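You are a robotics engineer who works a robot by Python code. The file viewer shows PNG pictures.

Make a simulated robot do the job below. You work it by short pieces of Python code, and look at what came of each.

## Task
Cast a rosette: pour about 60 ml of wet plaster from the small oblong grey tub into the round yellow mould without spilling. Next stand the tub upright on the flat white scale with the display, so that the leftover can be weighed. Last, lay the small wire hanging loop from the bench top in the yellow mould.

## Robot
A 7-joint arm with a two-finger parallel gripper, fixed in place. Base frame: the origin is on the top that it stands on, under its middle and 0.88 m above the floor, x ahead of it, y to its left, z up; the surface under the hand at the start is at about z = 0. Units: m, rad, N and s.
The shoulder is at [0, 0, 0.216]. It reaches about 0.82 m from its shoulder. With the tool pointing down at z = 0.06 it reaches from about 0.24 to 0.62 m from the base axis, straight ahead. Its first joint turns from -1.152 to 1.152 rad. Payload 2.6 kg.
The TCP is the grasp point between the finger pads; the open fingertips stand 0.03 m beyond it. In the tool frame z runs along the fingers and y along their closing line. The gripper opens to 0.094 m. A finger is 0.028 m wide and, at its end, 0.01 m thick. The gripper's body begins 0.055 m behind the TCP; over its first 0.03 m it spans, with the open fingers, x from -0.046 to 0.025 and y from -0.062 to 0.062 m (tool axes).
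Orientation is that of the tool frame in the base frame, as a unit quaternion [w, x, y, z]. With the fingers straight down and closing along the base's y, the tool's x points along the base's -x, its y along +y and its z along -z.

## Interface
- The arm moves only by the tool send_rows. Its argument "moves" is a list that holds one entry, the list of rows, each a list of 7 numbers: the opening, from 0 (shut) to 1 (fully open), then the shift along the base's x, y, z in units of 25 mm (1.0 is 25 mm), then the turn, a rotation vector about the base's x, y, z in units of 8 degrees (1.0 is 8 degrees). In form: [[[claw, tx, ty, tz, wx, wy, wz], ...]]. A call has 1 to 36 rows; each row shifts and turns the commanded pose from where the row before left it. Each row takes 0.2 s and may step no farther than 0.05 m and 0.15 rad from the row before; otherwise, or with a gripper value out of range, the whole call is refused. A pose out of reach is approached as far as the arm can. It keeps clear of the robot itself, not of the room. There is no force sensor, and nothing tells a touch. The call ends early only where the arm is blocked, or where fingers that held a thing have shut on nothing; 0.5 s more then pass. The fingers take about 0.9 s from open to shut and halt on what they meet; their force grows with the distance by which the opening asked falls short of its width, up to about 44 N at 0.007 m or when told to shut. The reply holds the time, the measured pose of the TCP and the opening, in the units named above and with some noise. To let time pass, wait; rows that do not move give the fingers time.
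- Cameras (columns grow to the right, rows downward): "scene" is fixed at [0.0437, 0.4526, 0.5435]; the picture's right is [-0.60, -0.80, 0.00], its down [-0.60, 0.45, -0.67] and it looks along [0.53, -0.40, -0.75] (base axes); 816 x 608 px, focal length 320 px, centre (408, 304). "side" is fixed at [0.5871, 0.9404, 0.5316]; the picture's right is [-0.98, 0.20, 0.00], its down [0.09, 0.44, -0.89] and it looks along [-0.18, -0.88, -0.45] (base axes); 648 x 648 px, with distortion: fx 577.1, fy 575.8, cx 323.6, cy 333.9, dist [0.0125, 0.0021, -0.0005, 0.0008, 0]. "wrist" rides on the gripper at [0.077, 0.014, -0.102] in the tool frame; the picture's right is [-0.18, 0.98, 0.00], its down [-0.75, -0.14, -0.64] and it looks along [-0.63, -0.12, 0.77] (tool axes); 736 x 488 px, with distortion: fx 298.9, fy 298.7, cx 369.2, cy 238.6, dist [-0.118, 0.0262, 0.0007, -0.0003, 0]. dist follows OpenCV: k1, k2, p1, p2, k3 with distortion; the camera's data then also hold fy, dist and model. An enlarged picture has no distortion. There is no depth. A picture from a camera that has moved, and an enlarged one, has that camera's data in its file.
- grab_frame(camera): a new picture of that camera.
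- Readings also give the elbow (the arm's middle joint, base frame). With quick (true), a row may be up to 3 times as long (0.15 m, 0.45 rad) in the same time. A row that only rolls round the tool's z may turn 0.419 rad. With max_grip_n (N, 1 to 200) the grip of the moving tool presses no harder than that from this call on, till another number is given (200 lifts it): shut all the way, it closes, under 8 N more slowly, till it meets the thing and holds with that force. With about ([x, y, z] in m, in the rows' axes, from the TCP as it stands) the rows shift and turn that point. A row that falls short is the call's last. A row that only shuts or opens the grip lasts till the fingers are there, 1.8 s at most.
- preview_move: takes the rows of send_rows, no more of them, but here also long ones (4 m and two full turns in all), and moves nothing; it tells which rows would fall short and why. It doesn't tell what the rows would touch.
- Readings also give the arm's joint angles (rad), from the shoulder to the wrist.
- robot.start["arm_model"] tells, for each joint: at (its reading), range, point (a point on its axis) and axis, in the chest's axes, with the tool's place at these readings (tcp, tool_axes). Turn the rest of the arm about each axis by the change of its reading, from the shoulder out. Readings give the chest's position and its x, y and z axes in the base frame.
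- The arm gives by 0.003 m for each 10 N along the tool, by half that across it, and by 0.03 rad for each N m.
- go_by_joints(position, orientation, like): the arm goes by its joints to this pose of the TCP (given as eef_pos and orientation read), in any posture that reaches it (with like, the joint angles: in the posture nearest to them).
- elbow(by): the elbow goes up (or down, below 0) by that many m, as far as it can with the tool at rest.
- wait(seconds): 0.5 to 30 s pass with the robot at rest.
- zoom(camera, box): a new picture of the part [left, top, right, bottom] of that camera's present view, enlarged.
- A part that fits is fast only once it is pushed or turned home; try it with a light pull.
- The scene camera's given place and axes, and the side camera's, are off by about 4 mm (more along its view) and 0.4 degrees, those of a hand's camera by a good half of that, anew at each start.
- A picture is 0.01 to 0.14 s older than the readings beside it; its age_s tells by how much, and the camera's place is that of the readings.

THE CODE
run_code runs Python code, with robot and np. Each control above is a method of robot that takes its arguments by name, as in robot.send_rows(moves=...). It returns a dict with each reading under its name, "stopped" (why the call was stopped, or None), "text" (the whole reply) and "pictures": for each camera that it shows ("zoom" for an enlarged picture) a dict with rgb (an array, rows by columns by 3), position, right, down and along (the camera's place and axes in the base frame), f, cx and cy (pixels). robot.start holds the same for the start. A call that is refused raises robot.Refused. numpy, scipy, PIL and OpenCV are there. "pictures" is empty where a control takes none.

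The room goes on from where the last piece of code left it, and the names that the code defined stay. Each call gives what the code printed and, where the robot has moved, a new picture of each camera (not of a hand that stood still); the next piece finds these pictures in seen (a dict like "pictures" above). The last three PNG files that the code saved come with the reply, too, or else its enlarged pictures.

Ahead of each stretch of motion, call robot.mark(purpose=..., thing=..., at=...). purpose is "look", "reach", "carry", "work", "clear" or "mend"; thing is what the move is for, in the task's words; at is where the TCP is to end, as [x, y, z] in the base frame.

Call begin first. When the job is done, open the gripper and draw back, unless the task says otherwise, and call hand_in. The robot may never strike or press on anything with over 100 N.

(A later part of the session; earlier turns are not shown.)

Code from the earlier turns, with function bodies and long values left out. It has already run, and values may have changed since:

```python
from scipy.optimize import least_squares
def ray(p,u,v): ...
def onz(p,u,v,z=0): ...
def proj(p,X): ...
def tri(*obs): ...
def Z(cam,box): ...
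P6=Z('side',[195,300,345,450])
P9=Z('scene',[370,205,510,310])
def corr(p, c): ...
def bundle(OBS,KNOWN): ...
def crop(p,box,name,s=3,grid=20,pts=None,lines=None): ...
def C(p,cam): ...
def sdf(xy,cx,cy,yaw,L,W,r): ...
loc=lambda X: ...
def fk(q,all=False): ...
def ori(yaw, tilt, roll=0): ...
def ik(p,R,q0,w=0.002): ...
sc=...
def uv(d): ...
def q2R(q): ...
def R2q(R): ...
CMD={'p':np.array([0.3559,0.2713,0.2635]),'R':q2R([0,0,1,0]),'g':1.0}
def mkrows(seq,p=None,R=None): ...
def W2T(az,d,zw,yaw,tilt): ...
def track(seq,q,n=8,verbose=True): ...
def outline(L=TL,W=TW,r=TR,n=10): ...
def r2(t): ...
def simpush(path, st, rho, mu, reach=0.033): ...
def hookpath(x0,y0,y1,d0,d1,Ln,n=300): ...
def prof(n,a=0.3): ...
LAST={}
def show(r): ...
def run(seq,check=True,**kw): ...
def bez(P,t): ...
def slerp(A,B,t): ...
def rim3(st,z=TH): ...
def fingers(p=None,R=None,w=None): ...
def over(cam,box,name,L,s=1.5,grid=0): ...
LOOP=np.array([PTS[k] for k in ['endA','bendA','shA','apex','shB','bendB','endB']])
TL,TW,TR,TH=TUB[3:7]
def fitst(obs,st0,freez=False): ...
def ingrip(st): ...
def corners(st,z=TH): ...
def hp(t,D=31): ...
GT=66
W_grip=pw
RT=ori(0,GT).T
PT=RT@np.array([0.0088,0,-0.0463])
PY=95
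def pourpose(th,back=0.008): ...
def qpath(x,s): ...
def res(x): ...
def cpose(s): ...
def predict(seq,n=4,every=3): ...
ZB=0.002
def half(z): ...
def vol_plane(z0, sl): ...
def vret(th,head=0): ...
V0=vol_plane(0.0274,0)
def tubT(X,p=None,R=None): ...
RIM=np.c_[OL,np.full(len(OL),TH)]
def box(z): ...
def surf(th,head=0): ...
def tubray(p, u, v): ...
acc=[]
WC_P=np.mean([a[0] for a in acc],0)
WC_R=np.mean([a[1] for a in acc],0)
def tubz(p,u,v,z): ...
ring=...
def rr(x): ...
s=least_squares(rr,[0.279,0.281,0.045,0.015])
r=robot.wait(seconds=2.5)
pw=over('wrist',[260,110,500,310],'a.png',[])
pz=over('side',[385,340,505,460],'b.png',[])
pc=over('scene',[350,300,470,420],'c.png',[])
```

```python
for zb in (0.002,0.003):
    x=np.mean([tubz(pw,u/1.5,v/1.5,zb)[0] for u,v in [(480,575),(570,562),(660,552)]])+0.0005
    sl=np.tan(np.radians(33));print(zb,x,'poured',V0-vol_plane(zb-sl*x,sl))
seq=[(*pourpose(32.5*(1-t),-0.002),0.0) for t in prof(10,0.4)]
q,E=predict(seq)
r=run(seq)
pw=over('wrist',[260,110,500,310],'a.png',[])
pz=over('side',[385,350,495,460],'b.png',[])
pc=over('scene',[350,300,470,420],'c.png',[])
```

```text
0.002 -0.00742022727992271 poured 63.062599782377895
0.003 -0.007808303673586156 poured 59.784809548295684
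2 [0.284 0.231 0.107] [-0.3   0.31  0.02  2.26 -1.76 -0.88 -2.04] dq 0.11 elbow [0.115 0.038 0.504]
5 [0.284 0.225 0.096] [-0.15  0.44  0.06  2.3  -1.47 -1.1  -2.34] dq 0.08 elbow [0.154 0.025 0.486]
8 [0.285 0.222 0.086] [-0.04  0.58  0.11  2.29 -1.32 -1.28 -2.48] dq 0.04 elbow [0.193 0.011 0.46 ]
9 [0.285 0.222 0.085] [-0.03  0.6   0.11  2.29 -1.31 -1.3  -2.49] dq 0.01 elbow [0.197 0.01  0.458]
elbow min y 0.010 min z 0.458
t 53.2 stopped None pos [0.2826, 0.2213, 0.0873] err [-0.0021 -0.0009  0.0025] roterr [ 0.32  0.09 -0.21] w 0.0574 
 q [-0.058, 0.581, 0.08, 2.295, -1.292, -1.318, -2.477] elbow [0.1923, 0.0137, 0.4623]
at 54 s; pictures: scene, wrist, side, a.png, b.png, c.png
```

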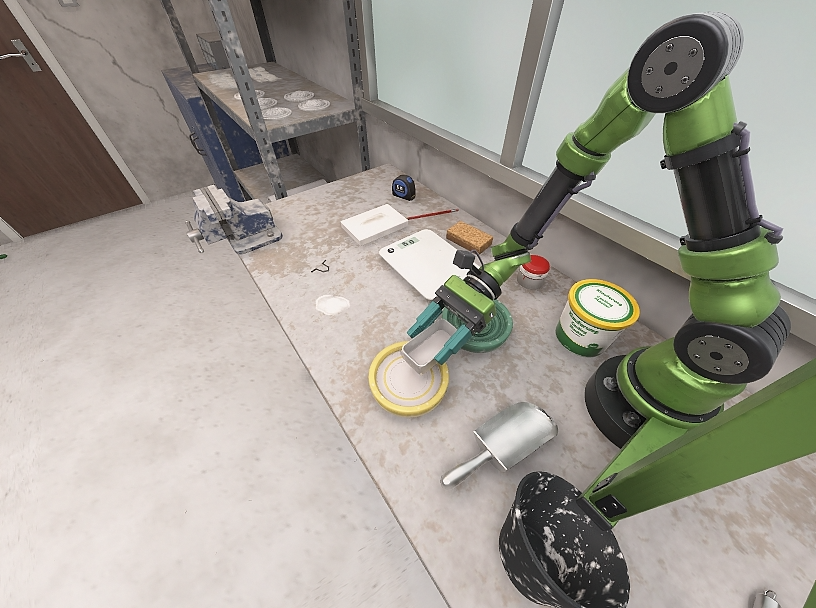

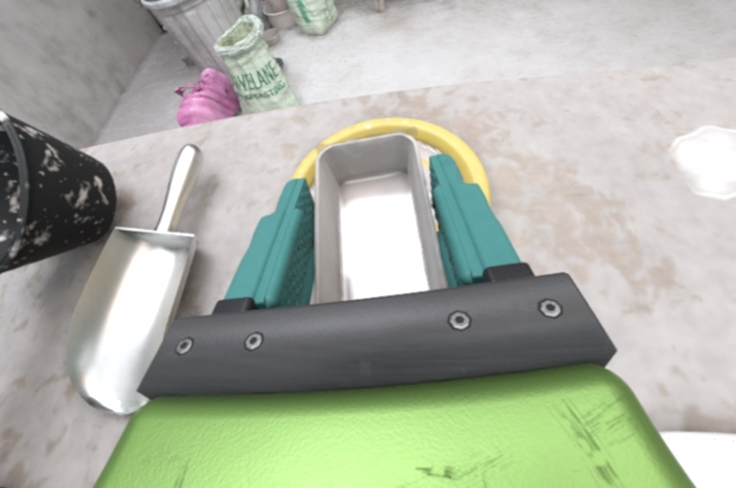

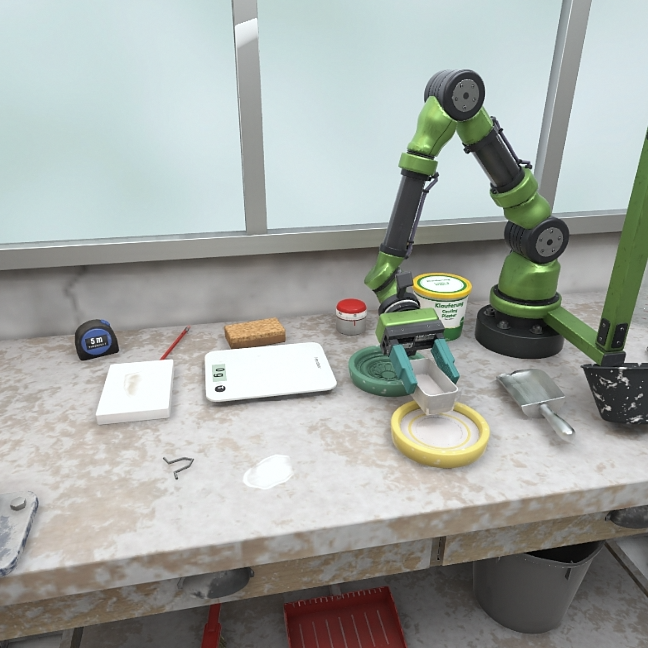

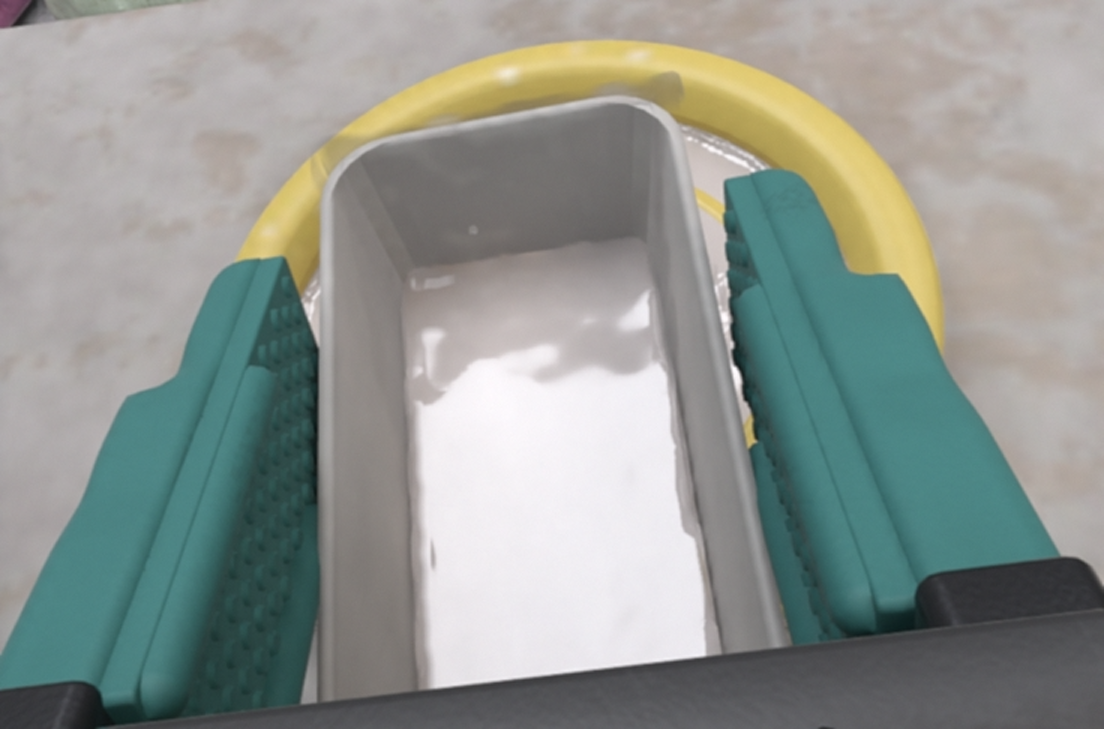

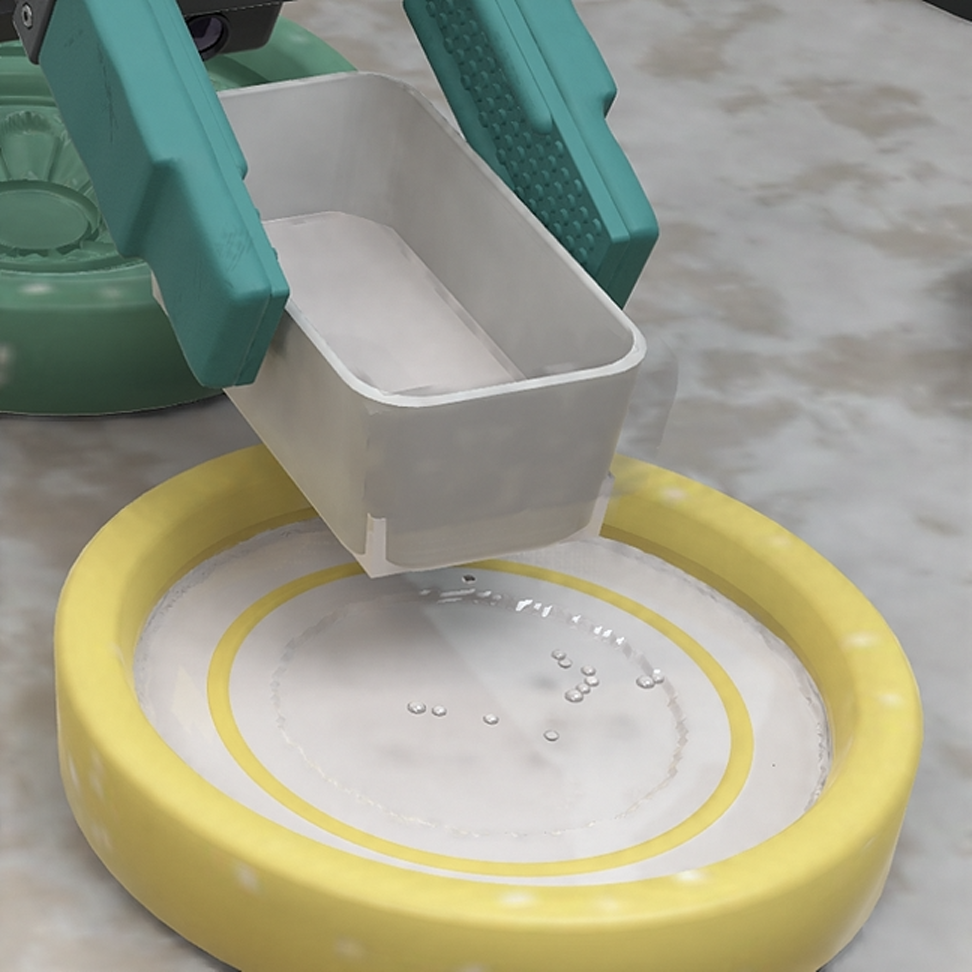

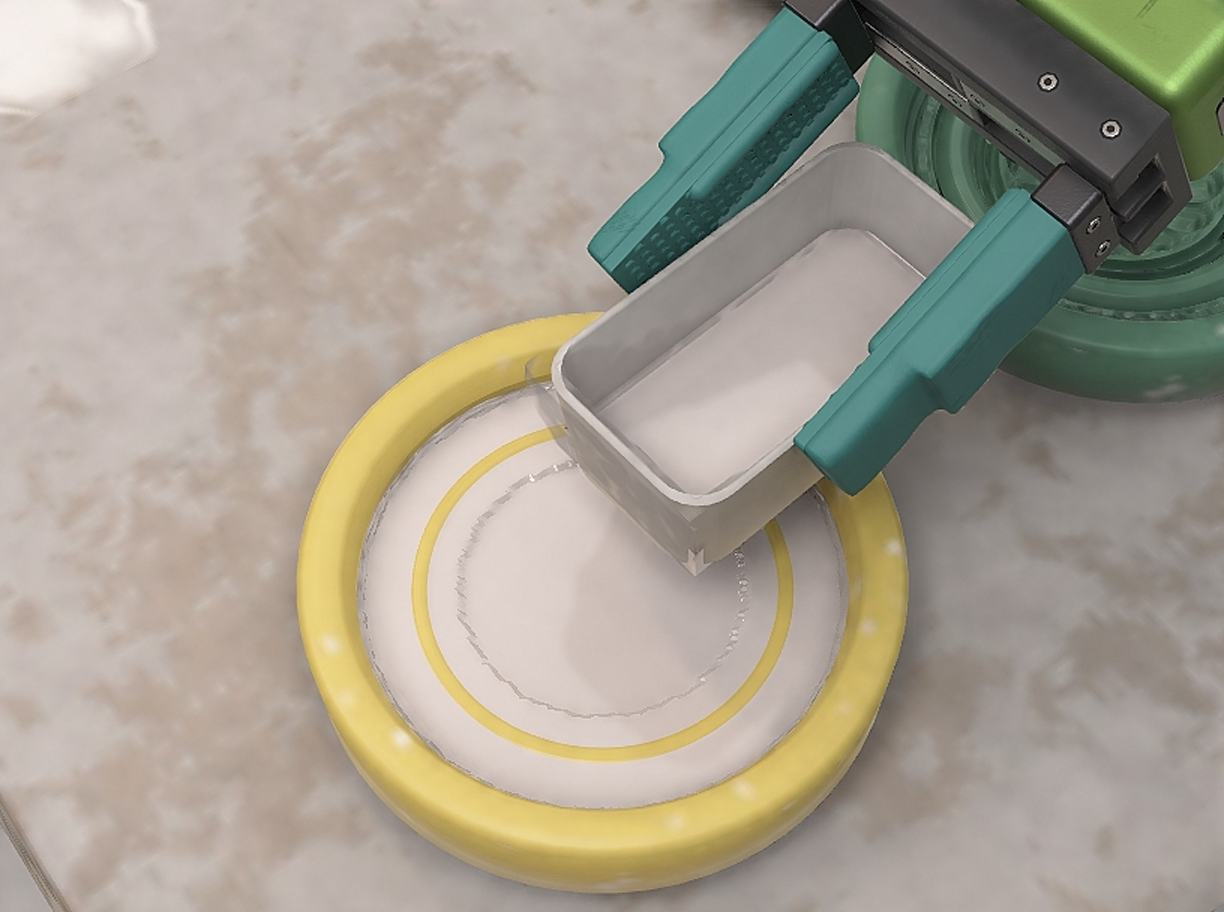

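```python
pz=over('side',[385,350,495,460],'b.png',[])
p6=C(P6,'side');p9=C(P9,'scene')
sc2=[(p6,u,v) for _,u,v in sc]+[(p9,u,v) for u,v in [(75,250),(360,152),(500,255),(635,356),(630,398),(500,467),(385,535),(320,535),(190,412),(65,292)]]
def rr(x):
    pts=np.array([onz(p,u,v,x[5]) for p,u,v in sc2]);return sdf(pts[:,:2],*x[:5],0.015)
s=least_squares(rr,[0.51,0.05,0,0.21,0.15,0.018]);SC=s.x;print('scale',SC,np.abs(s.fun).max())
SY=18
SP=np.array([0.503,SC[1],0.0185+0.0465])-0.0088*uv(SY)
p0=CMD['p'].copy();up=SP+[0,0,0.010]
seqS=[(bez([p0,p0+[0.07,0.0,0.02],up+[-0.025,0.075,0.035],up],t),ori(PY+(SY-PY)*t,GT),0.0) for t in prof(18,0.4)]
q,E=predict(seqS,every=2)
print([ (p-0.2*R[:,2]).round(3) for p,R,_ in seqS[::3]])
```

```text
scale [ 0.51    0.0505 -0.0011  0.2185  0.1688  0.0187] 0.001863371253948573
1 [0.292 0.222 0.087] [-0.05  0.59  0.08  2.29 -1.26 -1.3  -2.49] dq 0.03 elbow [0.194 0.014 0.46 ]
3 [0.314 0.218 0.092] [-0.04  0.57  0.08  2.3  -1.16 -1.26 -2.49] dq 0.05 elbow [0.189 0.011 0.464]
5 [0.348 0.203 0.097] [-0.02  0.55  0.08  2.31 -1.03 -1.21 -2.51] dq 0.07 elbow [0.185 0.006 0.467]
7 [0.387 0.178 0.1  ] [ 0.01  0.54  0.06  2.3  -0.88 -1.16 -2.53] dq 0.08 elbow [0.183 0.001 0.468]
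9 [0.425 0.146 0.1  ] [ 0.03  0.55  0.04  2.27 -0.72 -1.11 -2.56] dq 0.08 elbow [ 0.185 -0.003  0.467]
11 [0.458 0.111 0.095] [ 0.03  0.57  0.02  2.25 -0.53 -1.07 -2.61] dq 0.10 elbow [ 0.192 -0.005  0.462]
13 [0.481 0.078 0.087] [ 0.02  0.61 -0.    2.23 -0.33 -1.05 -2.67] dq 0.10 elbow [ 0.2   -0.004  0.455]
15 [0.492 0.055 0.078] [ 0.01  0.64 -0.02  2.22 -0.18 -1.05 -2.71] dq 0.07 elbow [ 0.207 -0.002  0.449]
17 [0.495 0.048 0.075] [ 0.01  0.65 -0.03  2.22 -0.13 -1.05 -2.72] dq 0.01 elbow [ 0.21  -0.001  0.447]
elbow min y -0.005 min z 0.447
[array([0.3  , 0.04 , 0.167]), array([0.298, 0.036, 0.173]), array([0.3  , 0.022, 0.18 ]), array([0.309, 0.005, 0.181]), array([ 0.318, -0.006,  0.172]), array([ 0.321, -0.009,  0.16 ])]
at 54 s; pictures: b.png
```

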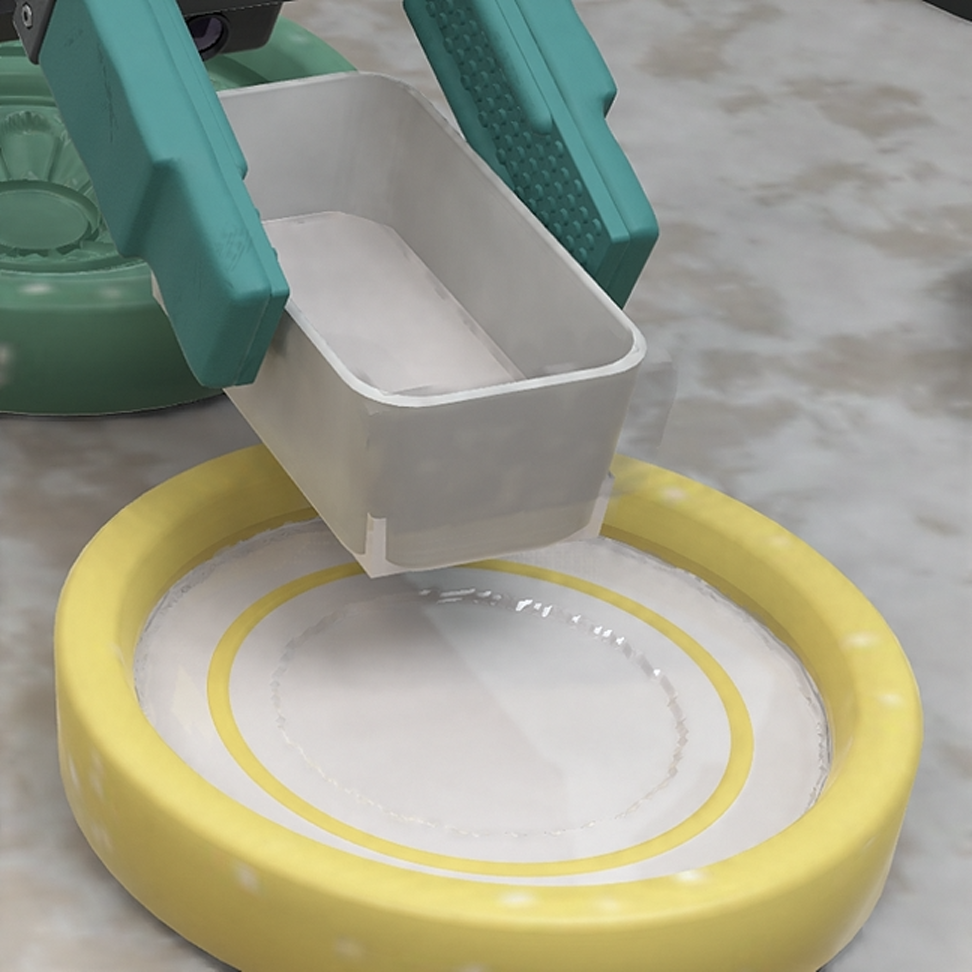

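```python
up=SP+[0,0,0.007]
seqS=[(bez([p0,p0+[0.07,0.0,0.02],up+[-0.025,0.07,0.04],up],t),ori(PY+(SY-PY)*t,GT+0.8*t),0.0) for t in prof(18,0.4)]
q,E=predict(seqS,every=6)
robot.mark(purpose='carry',thing='grey tub onto the flat white scale',at=[float(v) for v in SP])
if E[:,1].min()>-0.08: r=run(seqS)
L=[tubT(RIM),tubT(box(ZB))]
pz=over('side',[200,290,340,430],'b.png',[])
pc=over('scene',[375,195,485,305],'c.png',[])
```

```text
5 [0.348 0.203 0.097] [-0.01  0.55  0.08  2.31 -1.03 -1.22 -2.51] dq 0.07 elbow [0.185 0.005 0.467]
11 [0.458 0.108 0.095] [ 0.04  0.58  0.02  2.25 -0.52 -1.08 -2.61] dq 0.10 elbow [ 0.193 -0.007  0.461]
17 [0.495 0.048 0.072] [ 0.02  0.67 -0.02  2.22 -0.11 -1.09 -2.73] dq 0.02 elbow [ 0.213 -0.003  0.443]
elbow min y -0.007 min z 0.443
t 58.3 stopped None pos [0.494, 0.0463, 0.0735] err [-0.0006 -0.0014  0.0015] roterr [0.2  0.13 0.06] w 0.0574 
 q [0.016, 0.658, -0.019, 2.22, -0.117, -1.082, -2.721] elbow [0.2102, -0.0052, 0.4452]
at 58 s; pictures: scene, wrist, side, b.png, c.png
```

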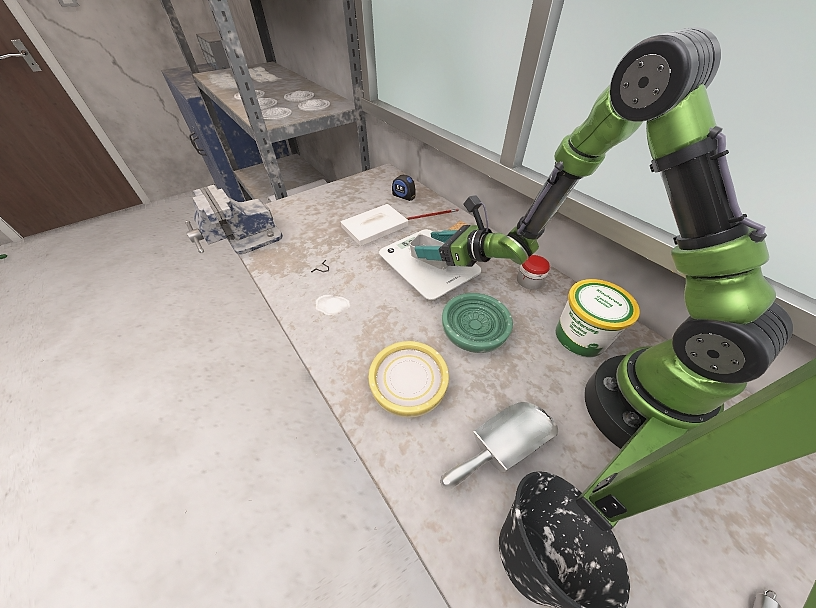

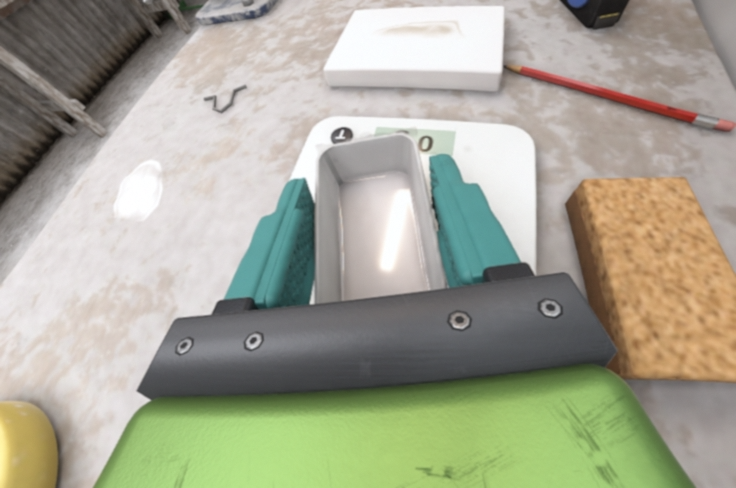

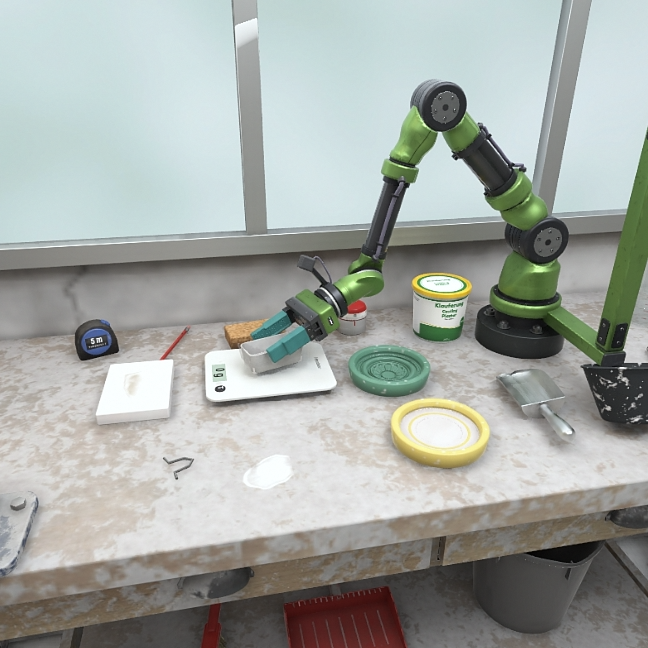

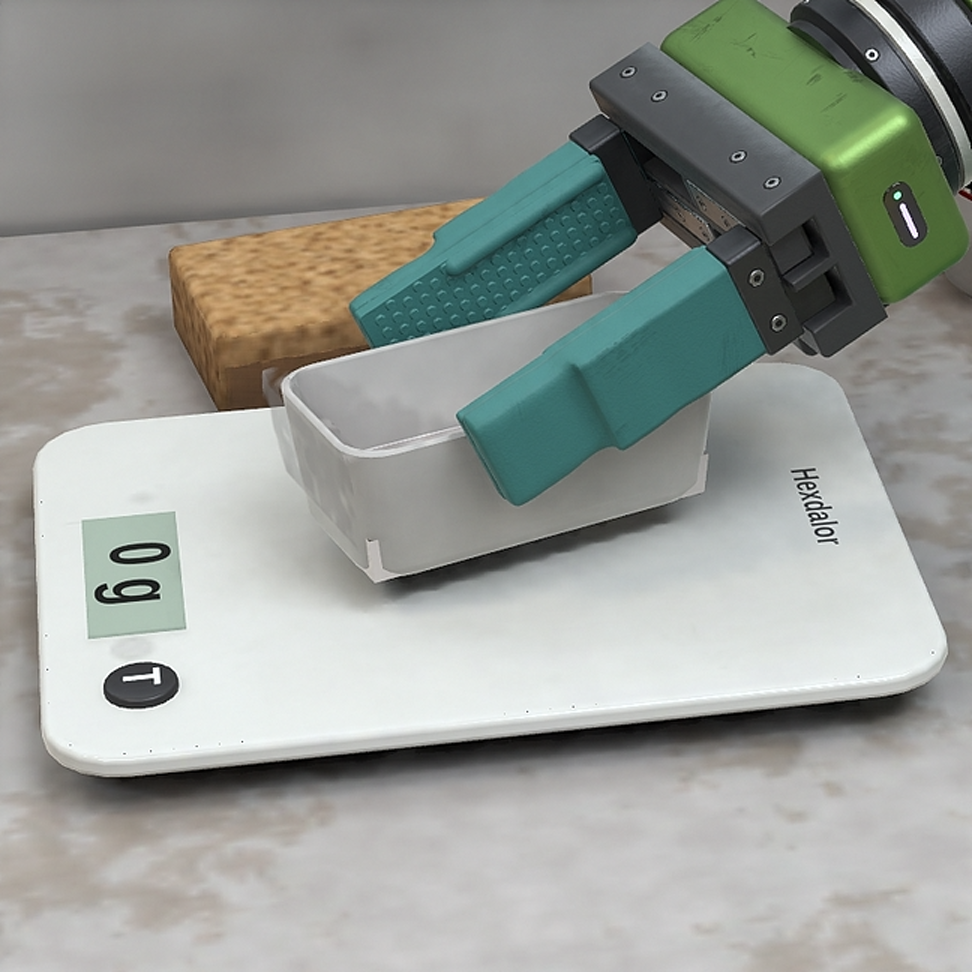

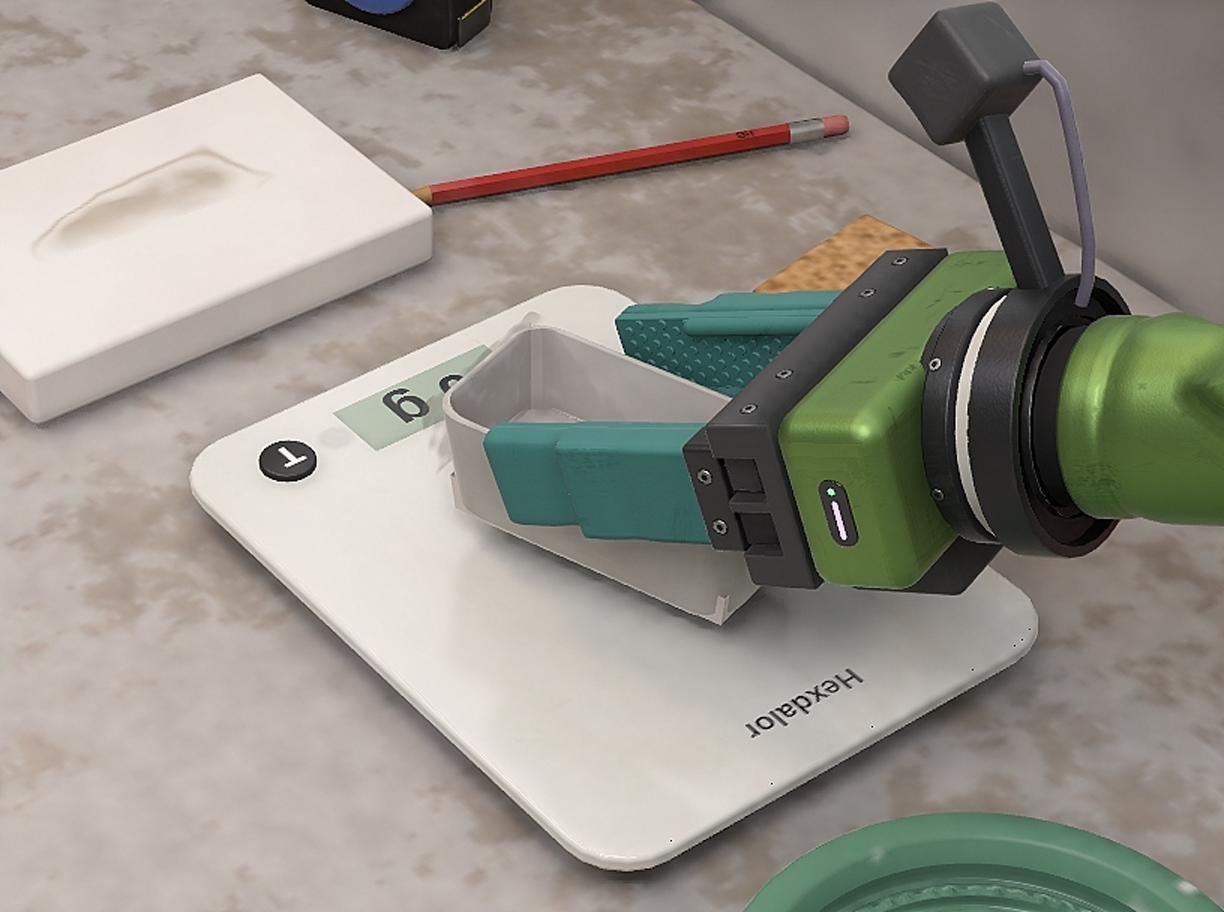

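```python
f_,_=tri((pz,376/1.5,583/1.5),(pc,457/1.5,507/1.5));b_,_=tri((pz,703/1.5,491/1.5),(pc,721/1.5,624/1.5));print(f_,b_)
print(tri((pz,374/1.5,541/1.5),(pc,451/1.5,476/1.5)),tri((pz,709/1.5,454/1.5),(pc,724/1.5,597/1.5)))
gap=min(f_[2],b_[2])-0.002-SC[5];print('gap',gap)
d=float(np.clip(gap+0.0005,0.007,0.0095))
p0=CMD['p'].copy()
r=run([(p0-[0,0,d*t],CMD['R'],0.0) for t in [0.15,0.45,0.72,0.9,1]])
pz=over('side',[200,290,340,430],'b.png',[])
```

```text
[0.5372 0.0824 0.0288] [0.4505 0.0535 0.0294]
(array([0.5371, 0.0847, 0.0419]), [np.float64(4.77992168913078e-05), np.float64(4.7799216891289035e-05)]) (array([0.4491, 0.0548, 0.041 ]), [np.float64(0.0001407601994187404), np.float64(0.00014076019941867008)])
gap 0.008161530335424834
t 59.8 stopped None pos [0.4928, 0.0465, 0.0642] err [-0.0018 -0.0012  0.0009] roterr [ 0.19 -0.2   0.17] w 0.0574 
 q [0.016, 0.689, -0.017, 2.215, -0.099, -1.114, -2.726] elbow [0.2181, -0.007, 0.4386]
at 60 s; pictures: scene, wrist, side, b.png
```

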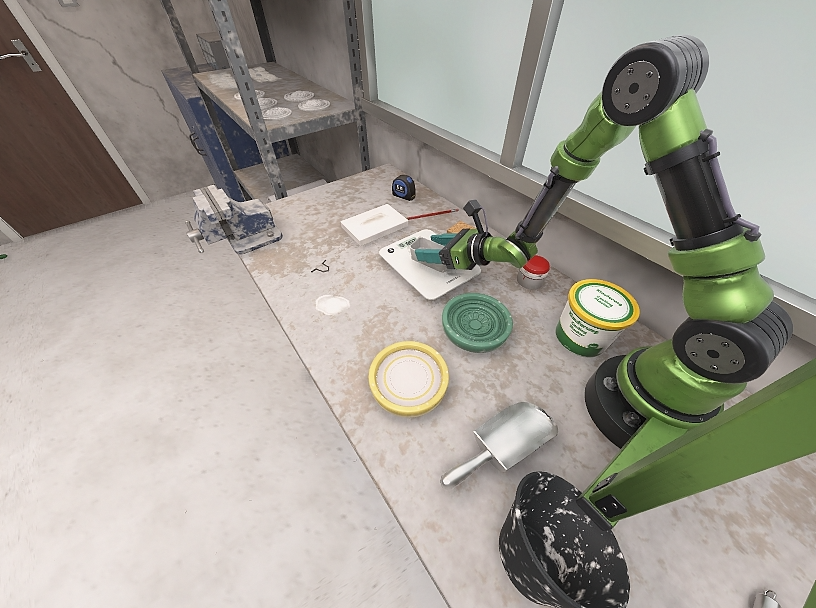

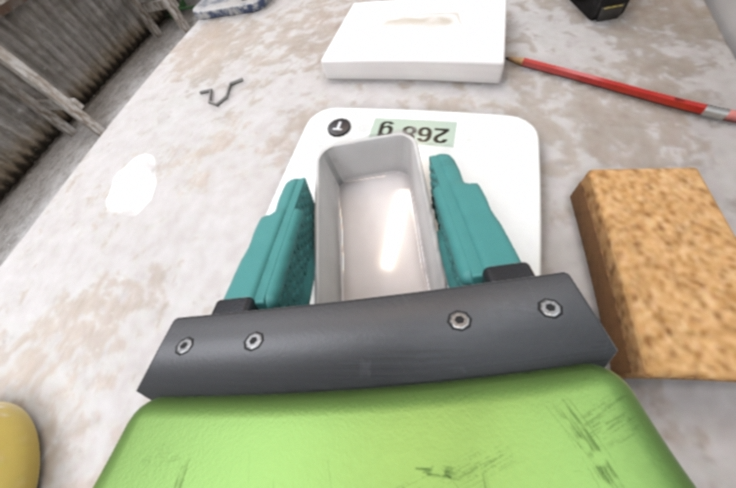

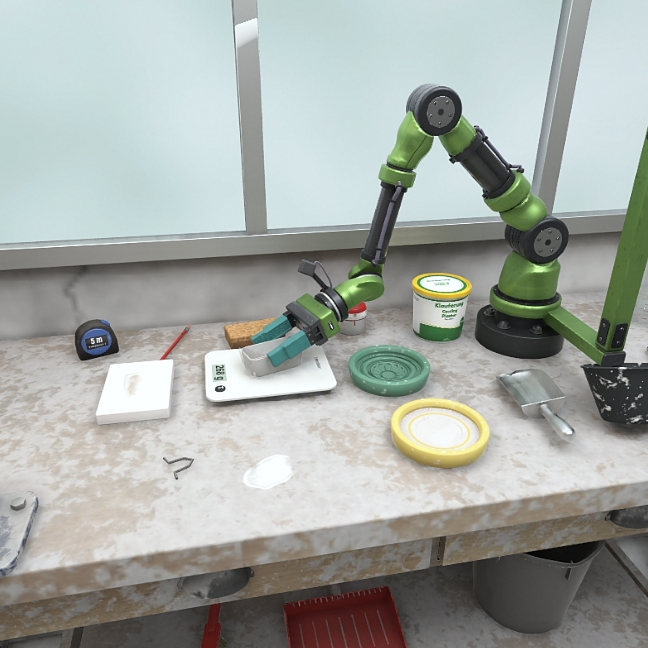

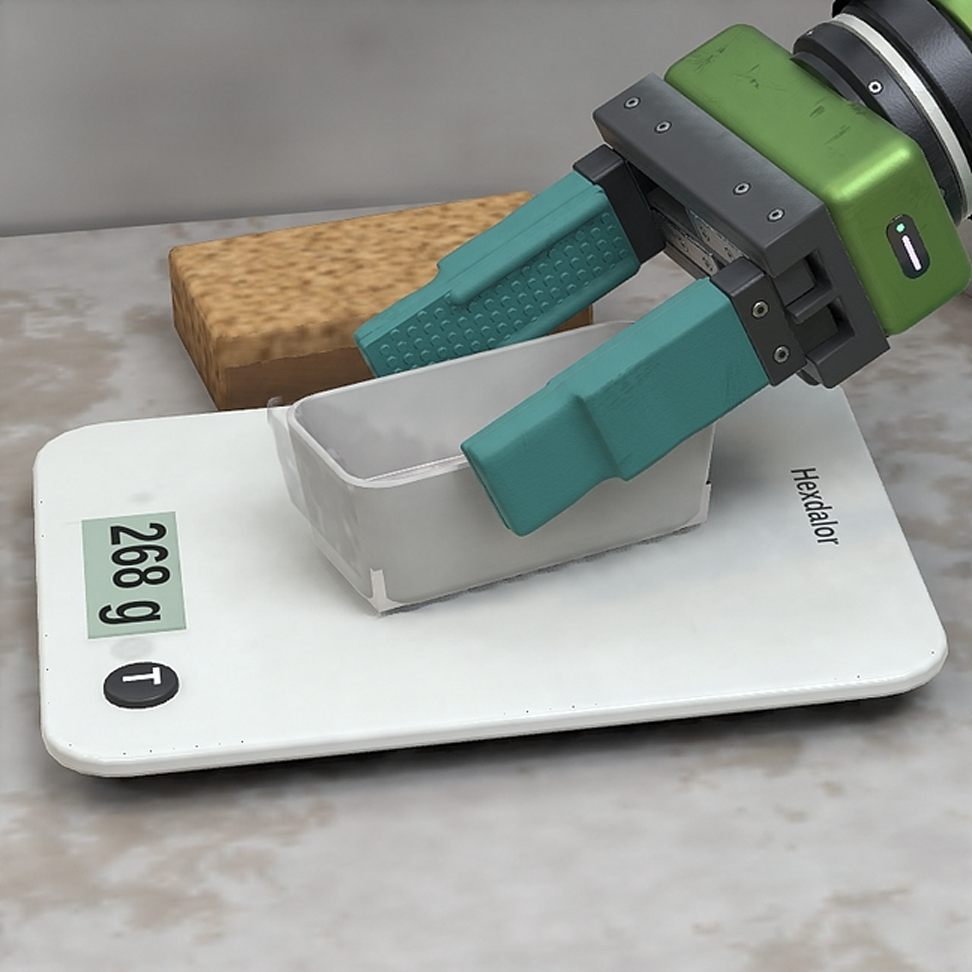

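```python
seg=np.linalg.norm(np.diff(LOOP,axis=0),axis=1);com=((LOOP[1:]+LOOP[:-1])/2*seg[:,None]).sum(0)/seg.sum();print(com)
LY,LT=23,30
CORN=np.array([-0.014,0,0.03])   # lowest fingertip edge in the tool frame
def looppose(pt,yaw=LY,tilt=LT): R=ori(yaw,tilt);return np.array(pt)-R@CORN,R
gp=np.array([*com[:2],0])-0.002*uv(LY)
PL,RL=looppose(gp+[0,0,0.022]);print(PL,looppose(gp)[0])
p0=CMD['p'].copy();R0=CMD['R'].copy();pl=p0+[0,0,0.045]-0.008*uv(SY)
def reachseq(bul,n=24):
    out=[]
    for t in prof(n,0.3):
        p=bez([p0,p0+[-0.005,0,0.075],p0+[-0.005,0,0.11],PL+[-0.06,0,0.09],PL+[0,0,0.04],PL],t)
        s=np.clip((t-0.12)/0.80,0,1);s=s*s*(3-2*s)
        out.append((p,ori(SY+(LY-SY)*s+bul*4*s*(1-s),66.8+(LT-66.8)*s),0.86 if t<0.45 else 0.48))
    return out
for bul in (15,25):
    sq=reachseq(bul);q,E=predict(sq+[(*looppose(gp),0.48)],every=2)
```

```text
[0.6599 0.2677 0.0018]
[0.6554 0.2658 0.055 ] [0.6554 0.2658 0.033 ]
1 [0.494 0.048 0.072] [ 0.01  0.67 -0.02  2.22 -0.11 -1.09 -2.73] dq 0.02 elbow [ 0.214 -0.002  0.443]
3 [0.493 0.049 0.093] [ 0.01  0.59 -0.02  2.23 -0.14 -1.03 -2.72] dq 0.04 elbow [ 0.197 -0.001  0.458]
5 [0.496 0.057 0.117] [-0.01  0.52 -0.02  2.23 -0.21 -0.92 -2.7 ] dq 0.06 elbow [0.177 0.002 0.473]
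7 [0.508 0.08  0.135] [-0.    0.47  0.01  2.14 -0.46 -0.73 -2.61] dq 0.14 elbow [0.166 0.002 0.48 ]
9 [0.527 0.115 0.142] [ 0.02  0.49  0.11  1.98 -0.86 -0.5  -2.39] dq 0.22 elbow [0.171 0.    0.477]
11 [0.554 0.157 0.14 ] [-0.03  0.58  0.16  1.76 -1.53 -0.32 -1.81] dq 0.39 elbow [0.192 0.012 0.462]
13 [0.584 0.199 0.129] [-0.38  0.71 -0.18  1.5  -2.   -0.46 -1.07] dq 0.33 elbow [0.208 0.078 0.435]
15 [0.613 0.234 0.113] [-0.56  0.9  -0.42  1.2  -2.16 -0.66 -0.56] dq 0.24 elbow [0.226 0.129 0.389]
17 [0.637 0.256 0.093] [-0.59  1.1  -0.53  0.89 -2.21 -0.85 -0.18] dq 0.17 elbow [0.246 0.149 0.336]
19 [0.651 0.265 0.073] [-0.56  1.23 -0.55  0.68 -2.22 -0.95 -0.01] dq 0.08 elbow [0.262 0.148 0.299]
21 [0.655 0.266 0.06 ] [-0.54  1.27 -0.55  0.63 -2.22 -0.95  0.01] dq 0.02 elbow [0.267 0.146 0.285]
23 [0.655 0.266 0.055] [-0.54  1.28 -0.55  0.63 -2.22 -0.94  0.  ] dq 0.00 elbow [0.268 0.146 0.282]
24 [0.655 0.266 0.033] [-0.54  1.32 -0.55  0.63 -2.22 -0.9  -0.02] dq 0.04 elbow [0.27  0.147 0.271]
elbow min y -0.003 min z 0.271
1 [0.494 0.048 0.072] [ 0.01  0.67 -0.02  2.22 -0.11 -1.09 -2.73] dq 0.02 elbow [ 0.214 -0.002  0.443]
3 [0.493 0.049 0.093] [ 0.01  0.59 -0.02  2.23 -0.14 -1.03 -2.72] dq 0.04 elbow [ 0.197 -0.001  0.458]
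5 [0.496 0.057 0.117] [-0.    0.52 -0.02  2.22 -0.23 -0.92 -2.69] dq 0.07 elbow [0.178 0.001 0.472]
7 [0.508 0.08  0.135] [ 0.04  0.48  0.02  2.12 -0.6  -0.76 -2.53] dq 0.21 elbow [ 0.169 -0.005  0.478]
9 [0.527 0.115 0.142] [ 0.05  0.52  0.08  1.93 -1.12 -0.62 -2.18] dq 0.27 elbow [ 0.178 -0.005  0.472]
11 [0.554 0.157 0.14 ] [-0.09  0.61  0.02  1.7  -1.6  -0.58 -1.71] dq 0.25 elbow [0.199 0.02  0.455]
13 [0.584 0.199 0.129] [-0.32  0.73 -0.17  1.45 -1.92 -0.62 -1.2 ] dq 0.25 elbow [0.217 0.069 0.429]
15 [0.613 0.234 0.113] [-0.52  0.91 -0.39  1.18 -2.1  -0.71 -0.68] dq 0.26 elbow [0.231 0.121 0.387]
17 [0.637 0.256 0.093] [-0.59  1.1  -0.53  0.89 -2.18 -0.86 -0.22] dq 0.21 elbow [0.247 0.148 0.336]
19 [0.651 0.265 0.073] [-0.57  1.23 -0.58  0.68 -2.2  -0.95 -0.01] dq 0.08 elbow [0.262 0.149 0.298]
21 [0.655 0.266 0.06 ] [-0.55  1.28 -0.58  0.63 -2.19 -0.95  0.  ] dq 0.02 elbow [0.267 0.147 0.284]
23 [0.655 0.266 0.055] [-0.55  1.29 -0.57  0.63 -2.19 -0.95 -0.  ] dq 0.00 elbow [0.267 0.147 0.282]
24 [0.655 0.266 0.033] [-0.55  1.32 -0.57  0.63 -2.19 -0.9  -0.02] dq 0.04 elbow [0.269 0.148 0.271]
elbow min y -0.007 min z 0.271
at 60 s; pictures: none, as the robot has not moved
```

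```python
LT=28
PL,RL=looppose(gp+[0,0,0.018],LY,LT)
sq=reachseq(20,22);q,E=predict(sq+[(*looppose(gp,LY,LT),0.48)],every=4)
t=robot.preview_move(moves=[mkrows(sq+[(*looppose(gp,LY,LT),0.48)])])['text'];print(t)
if 'every row' in t and E[:,1].min()>-0.08:
    robot.mark(purpose='clear',thing='grey tub on the scale',at=[float(v) for v in CMD['p']])
    r=run([(CMD['p'],CMD['R'],0.86)],check=False)
    robot.mark(purpose='reach',thing='small wire hanging loop',at=[float(v) for v in looppose(gp,LY,LT)[0]])
    r=run(sq)
    pw=over('wrist',[270,130,480,300],'a.png',[LOOP]+fingers()+fingers(np.array(LAST['eef_pos'])-[0,0,0.017]))
    pz=over('side',[130,400,238,508],'b.png',[LOOP]+fingers())
    pc=over('side',[200,290,340,430],'c.png',[])
```

```text
3 [0.494 0.05  0.097] [ 0.    0.58 -0.02  2.24 -0.15 -1.01 -2.72] dq 0.04 elbow [ 0.193 -0.     0.461]
7 [0.514 0.091 0.138] [ 0.03  0.48  0.05  2.07 -0.69 -0.67 -2.48] dq 0.23 elbow [ 0.168 -0.003  0.479]
11 [0.571 0.181 0.133] [-0.25  0.66 -0.08  1.58 -1.85 -0.5  -1.35] dq 0.34 elbow [0.206 0.051 0.445]
15 [0.632 0.252 0.095] [-0.58  1.08 -0.51  0.91 -2.2  -0.87 -0.24] dq 0.24 elbow [0.246 0.145 0.342]
19 [0.656 0.266 0.057] [-0.52  1.32 -0.56  0.51 -2.22 -1.05  0.09] dq 0.03 elbow [0.274 0.139 0.269]
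22 [0.656 0.266 0.033] [-0.51  1.37 -0.56  0.51 -2.22 -1.01  0.07] dq 0.03 elbow [0.276 0.14  0.257]
elbow min y -0.003 min z 0.257
every row is in reach
t 60.5 stopped None pos [0.4933, 0.0484, 0.0617] err [-0.0013  0.0007 -0.0016] roterr [ 0.08 -0.15  0.09] w 0.0802 
 q [0.016, 0.693, -0.017, 2.215, -0.096, -1.117, -2.728] elbow [0.2153, -0.0059, 0.437]
t 65.4 stopped None pos [0.6546, 0.2651, 0.0504] err [-0.0018 -0.0012 -0.0007] roterr [-0.13 -0.27  0.14] w 0.0456 
 q [-0.518, 1.319, -0.531, 0.538, -2.253, -1.016, 0.077] elbow [0.2744, 0.1394, 0.2686]
at 65 s; pictures: scene, wrist, side, a.png, b.png, c.png
```

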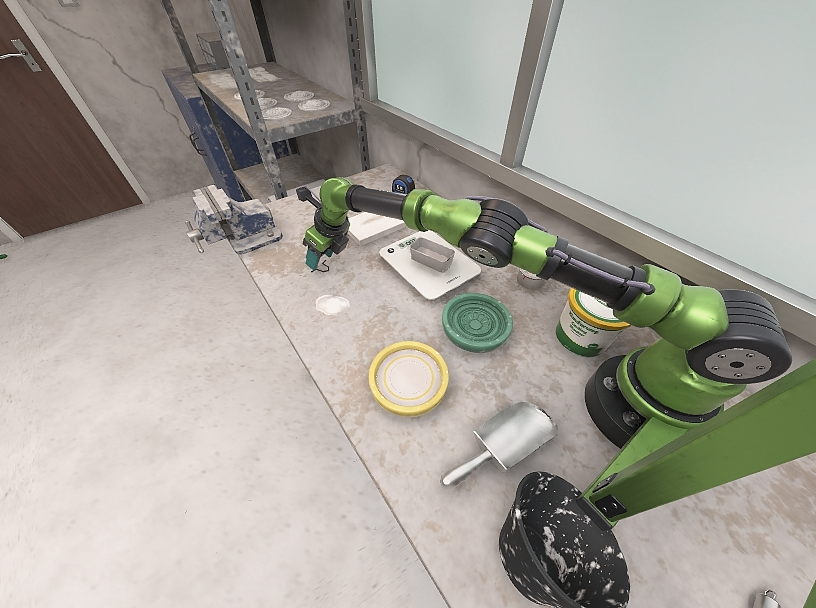

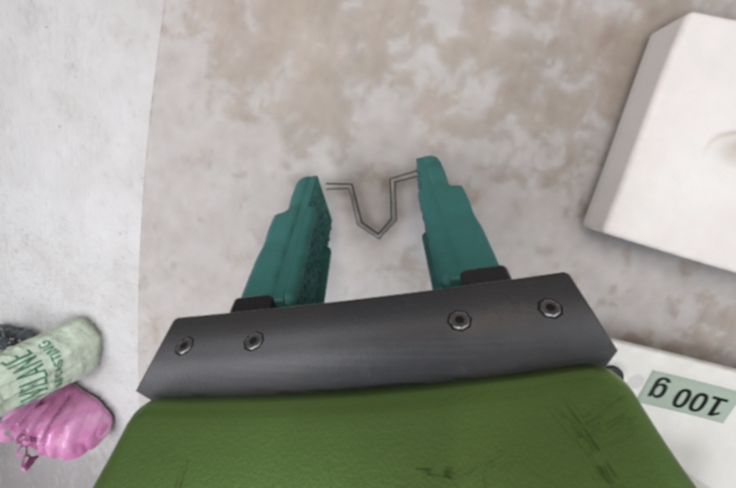

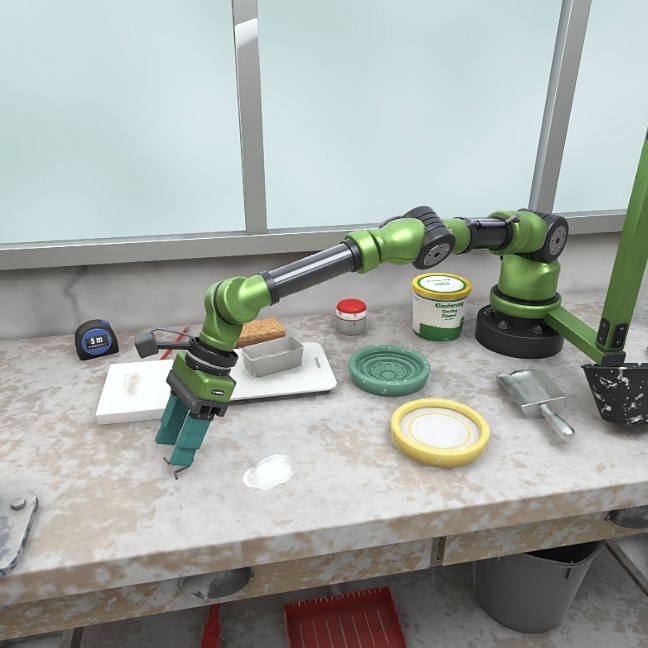

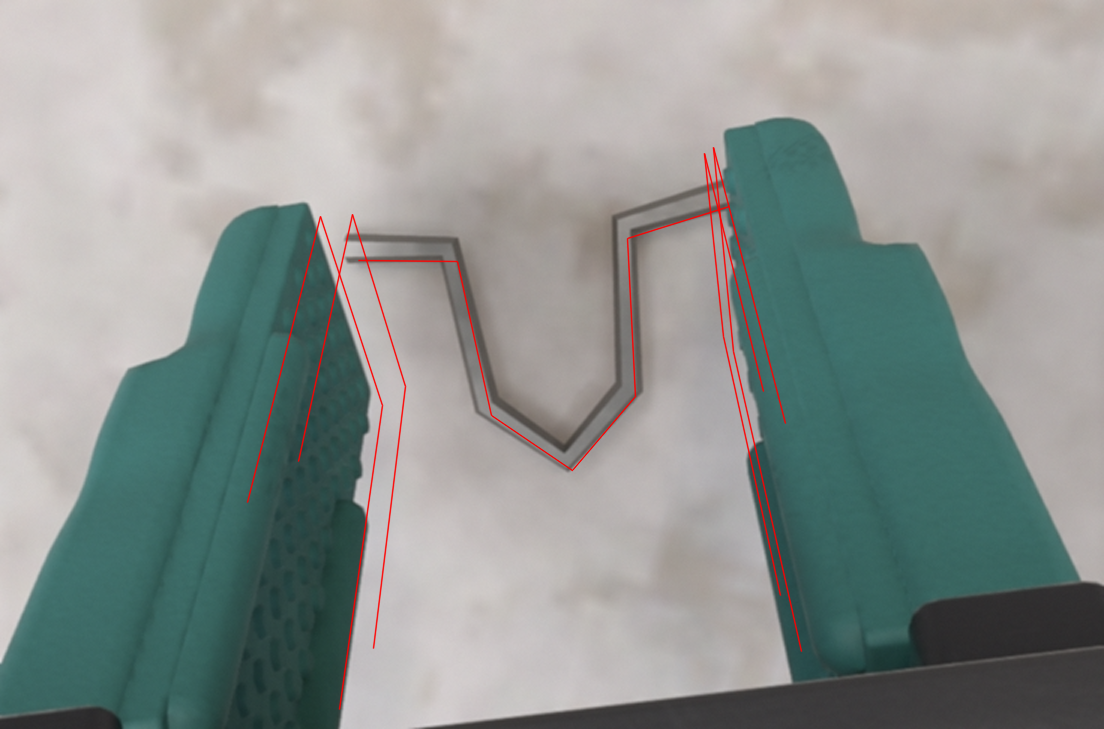

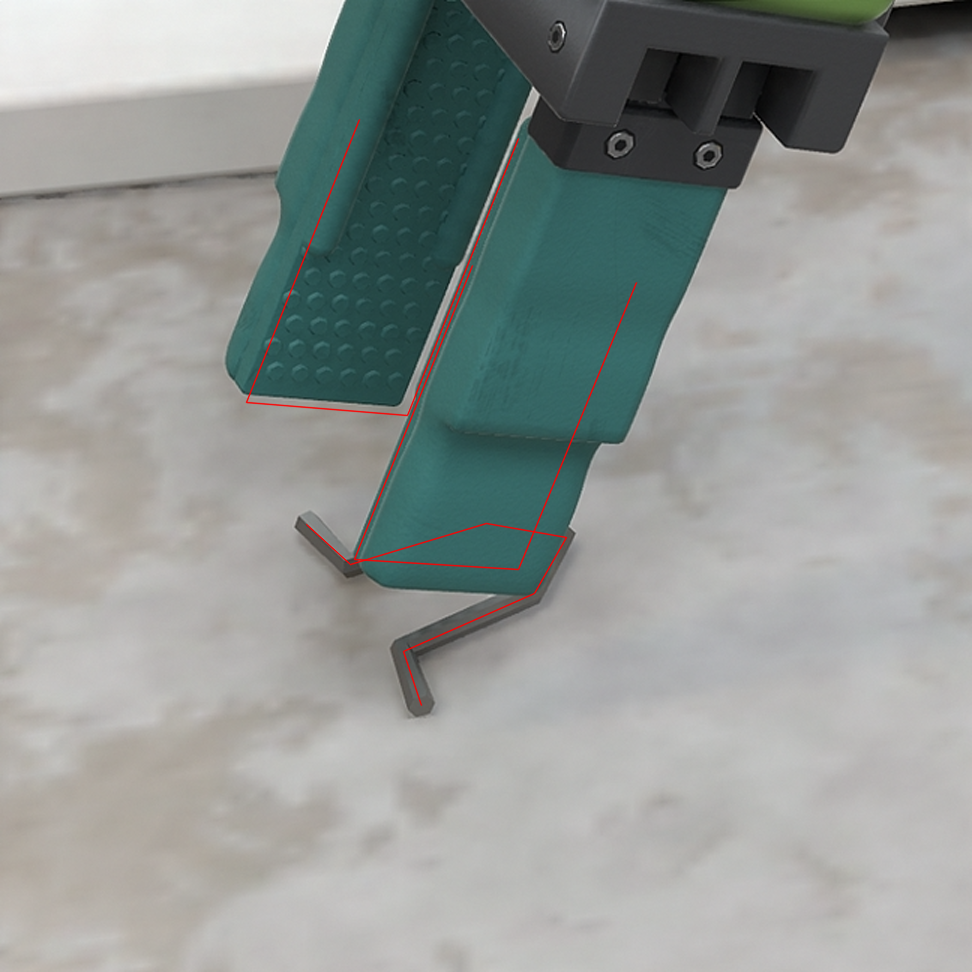

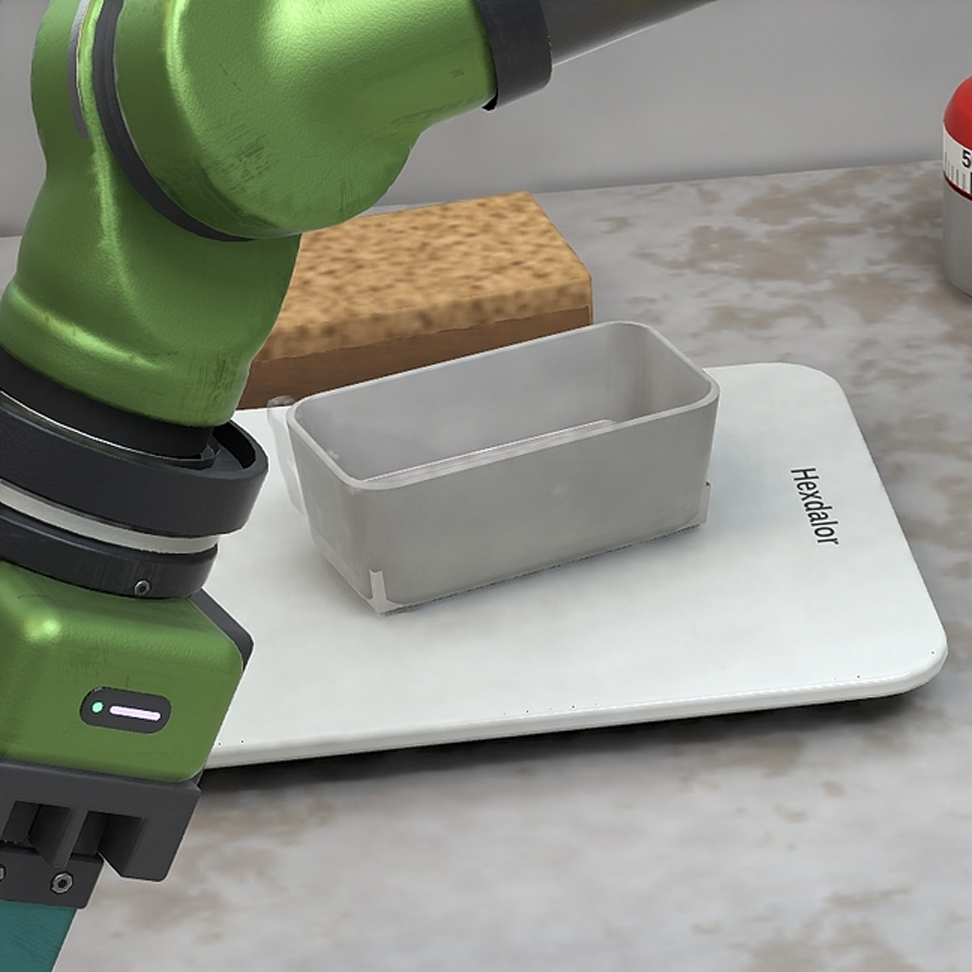

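```python
PG,RG=looppose(gp+0.0015*uv(LY)+0.0005*uv(LY+90)+[0,0,0.0010],LY,LT)
p0=CMD['p'].copy()
r=run([(p0+(PG-p0)*t,RG,0.42) for t in [0.15,0.45,0.72,0.9,1]])
pz=over('side',[130,400,238,508],'b.png',[])
print('tip z',(np.array(LAST['eef_pos'])+q2R(LAST['orientation'])@CORN))
pw=over('wrist',[270,130,480,300],'a.png',[])
pc=over('scene',[285,235,355,295],'c.png',[])
```

```text
t 66.8 stopped None pos [0.6566, 0.2669, 0.0346] err [-0.001  -0.0004  0.0005] roterr [-0.1  -0.26  0.03] w 0.0395 
 q [-0.51, 1.363, -0.534, 0.501, -2.25, -1.004, 0.082] elbow [0.2764, 0.1367, 0.255]
tip z [0.6583 0.2675 0.0015]
at 67 s; pictures: scene, wrist, side, b.png, a.png, c.png
```

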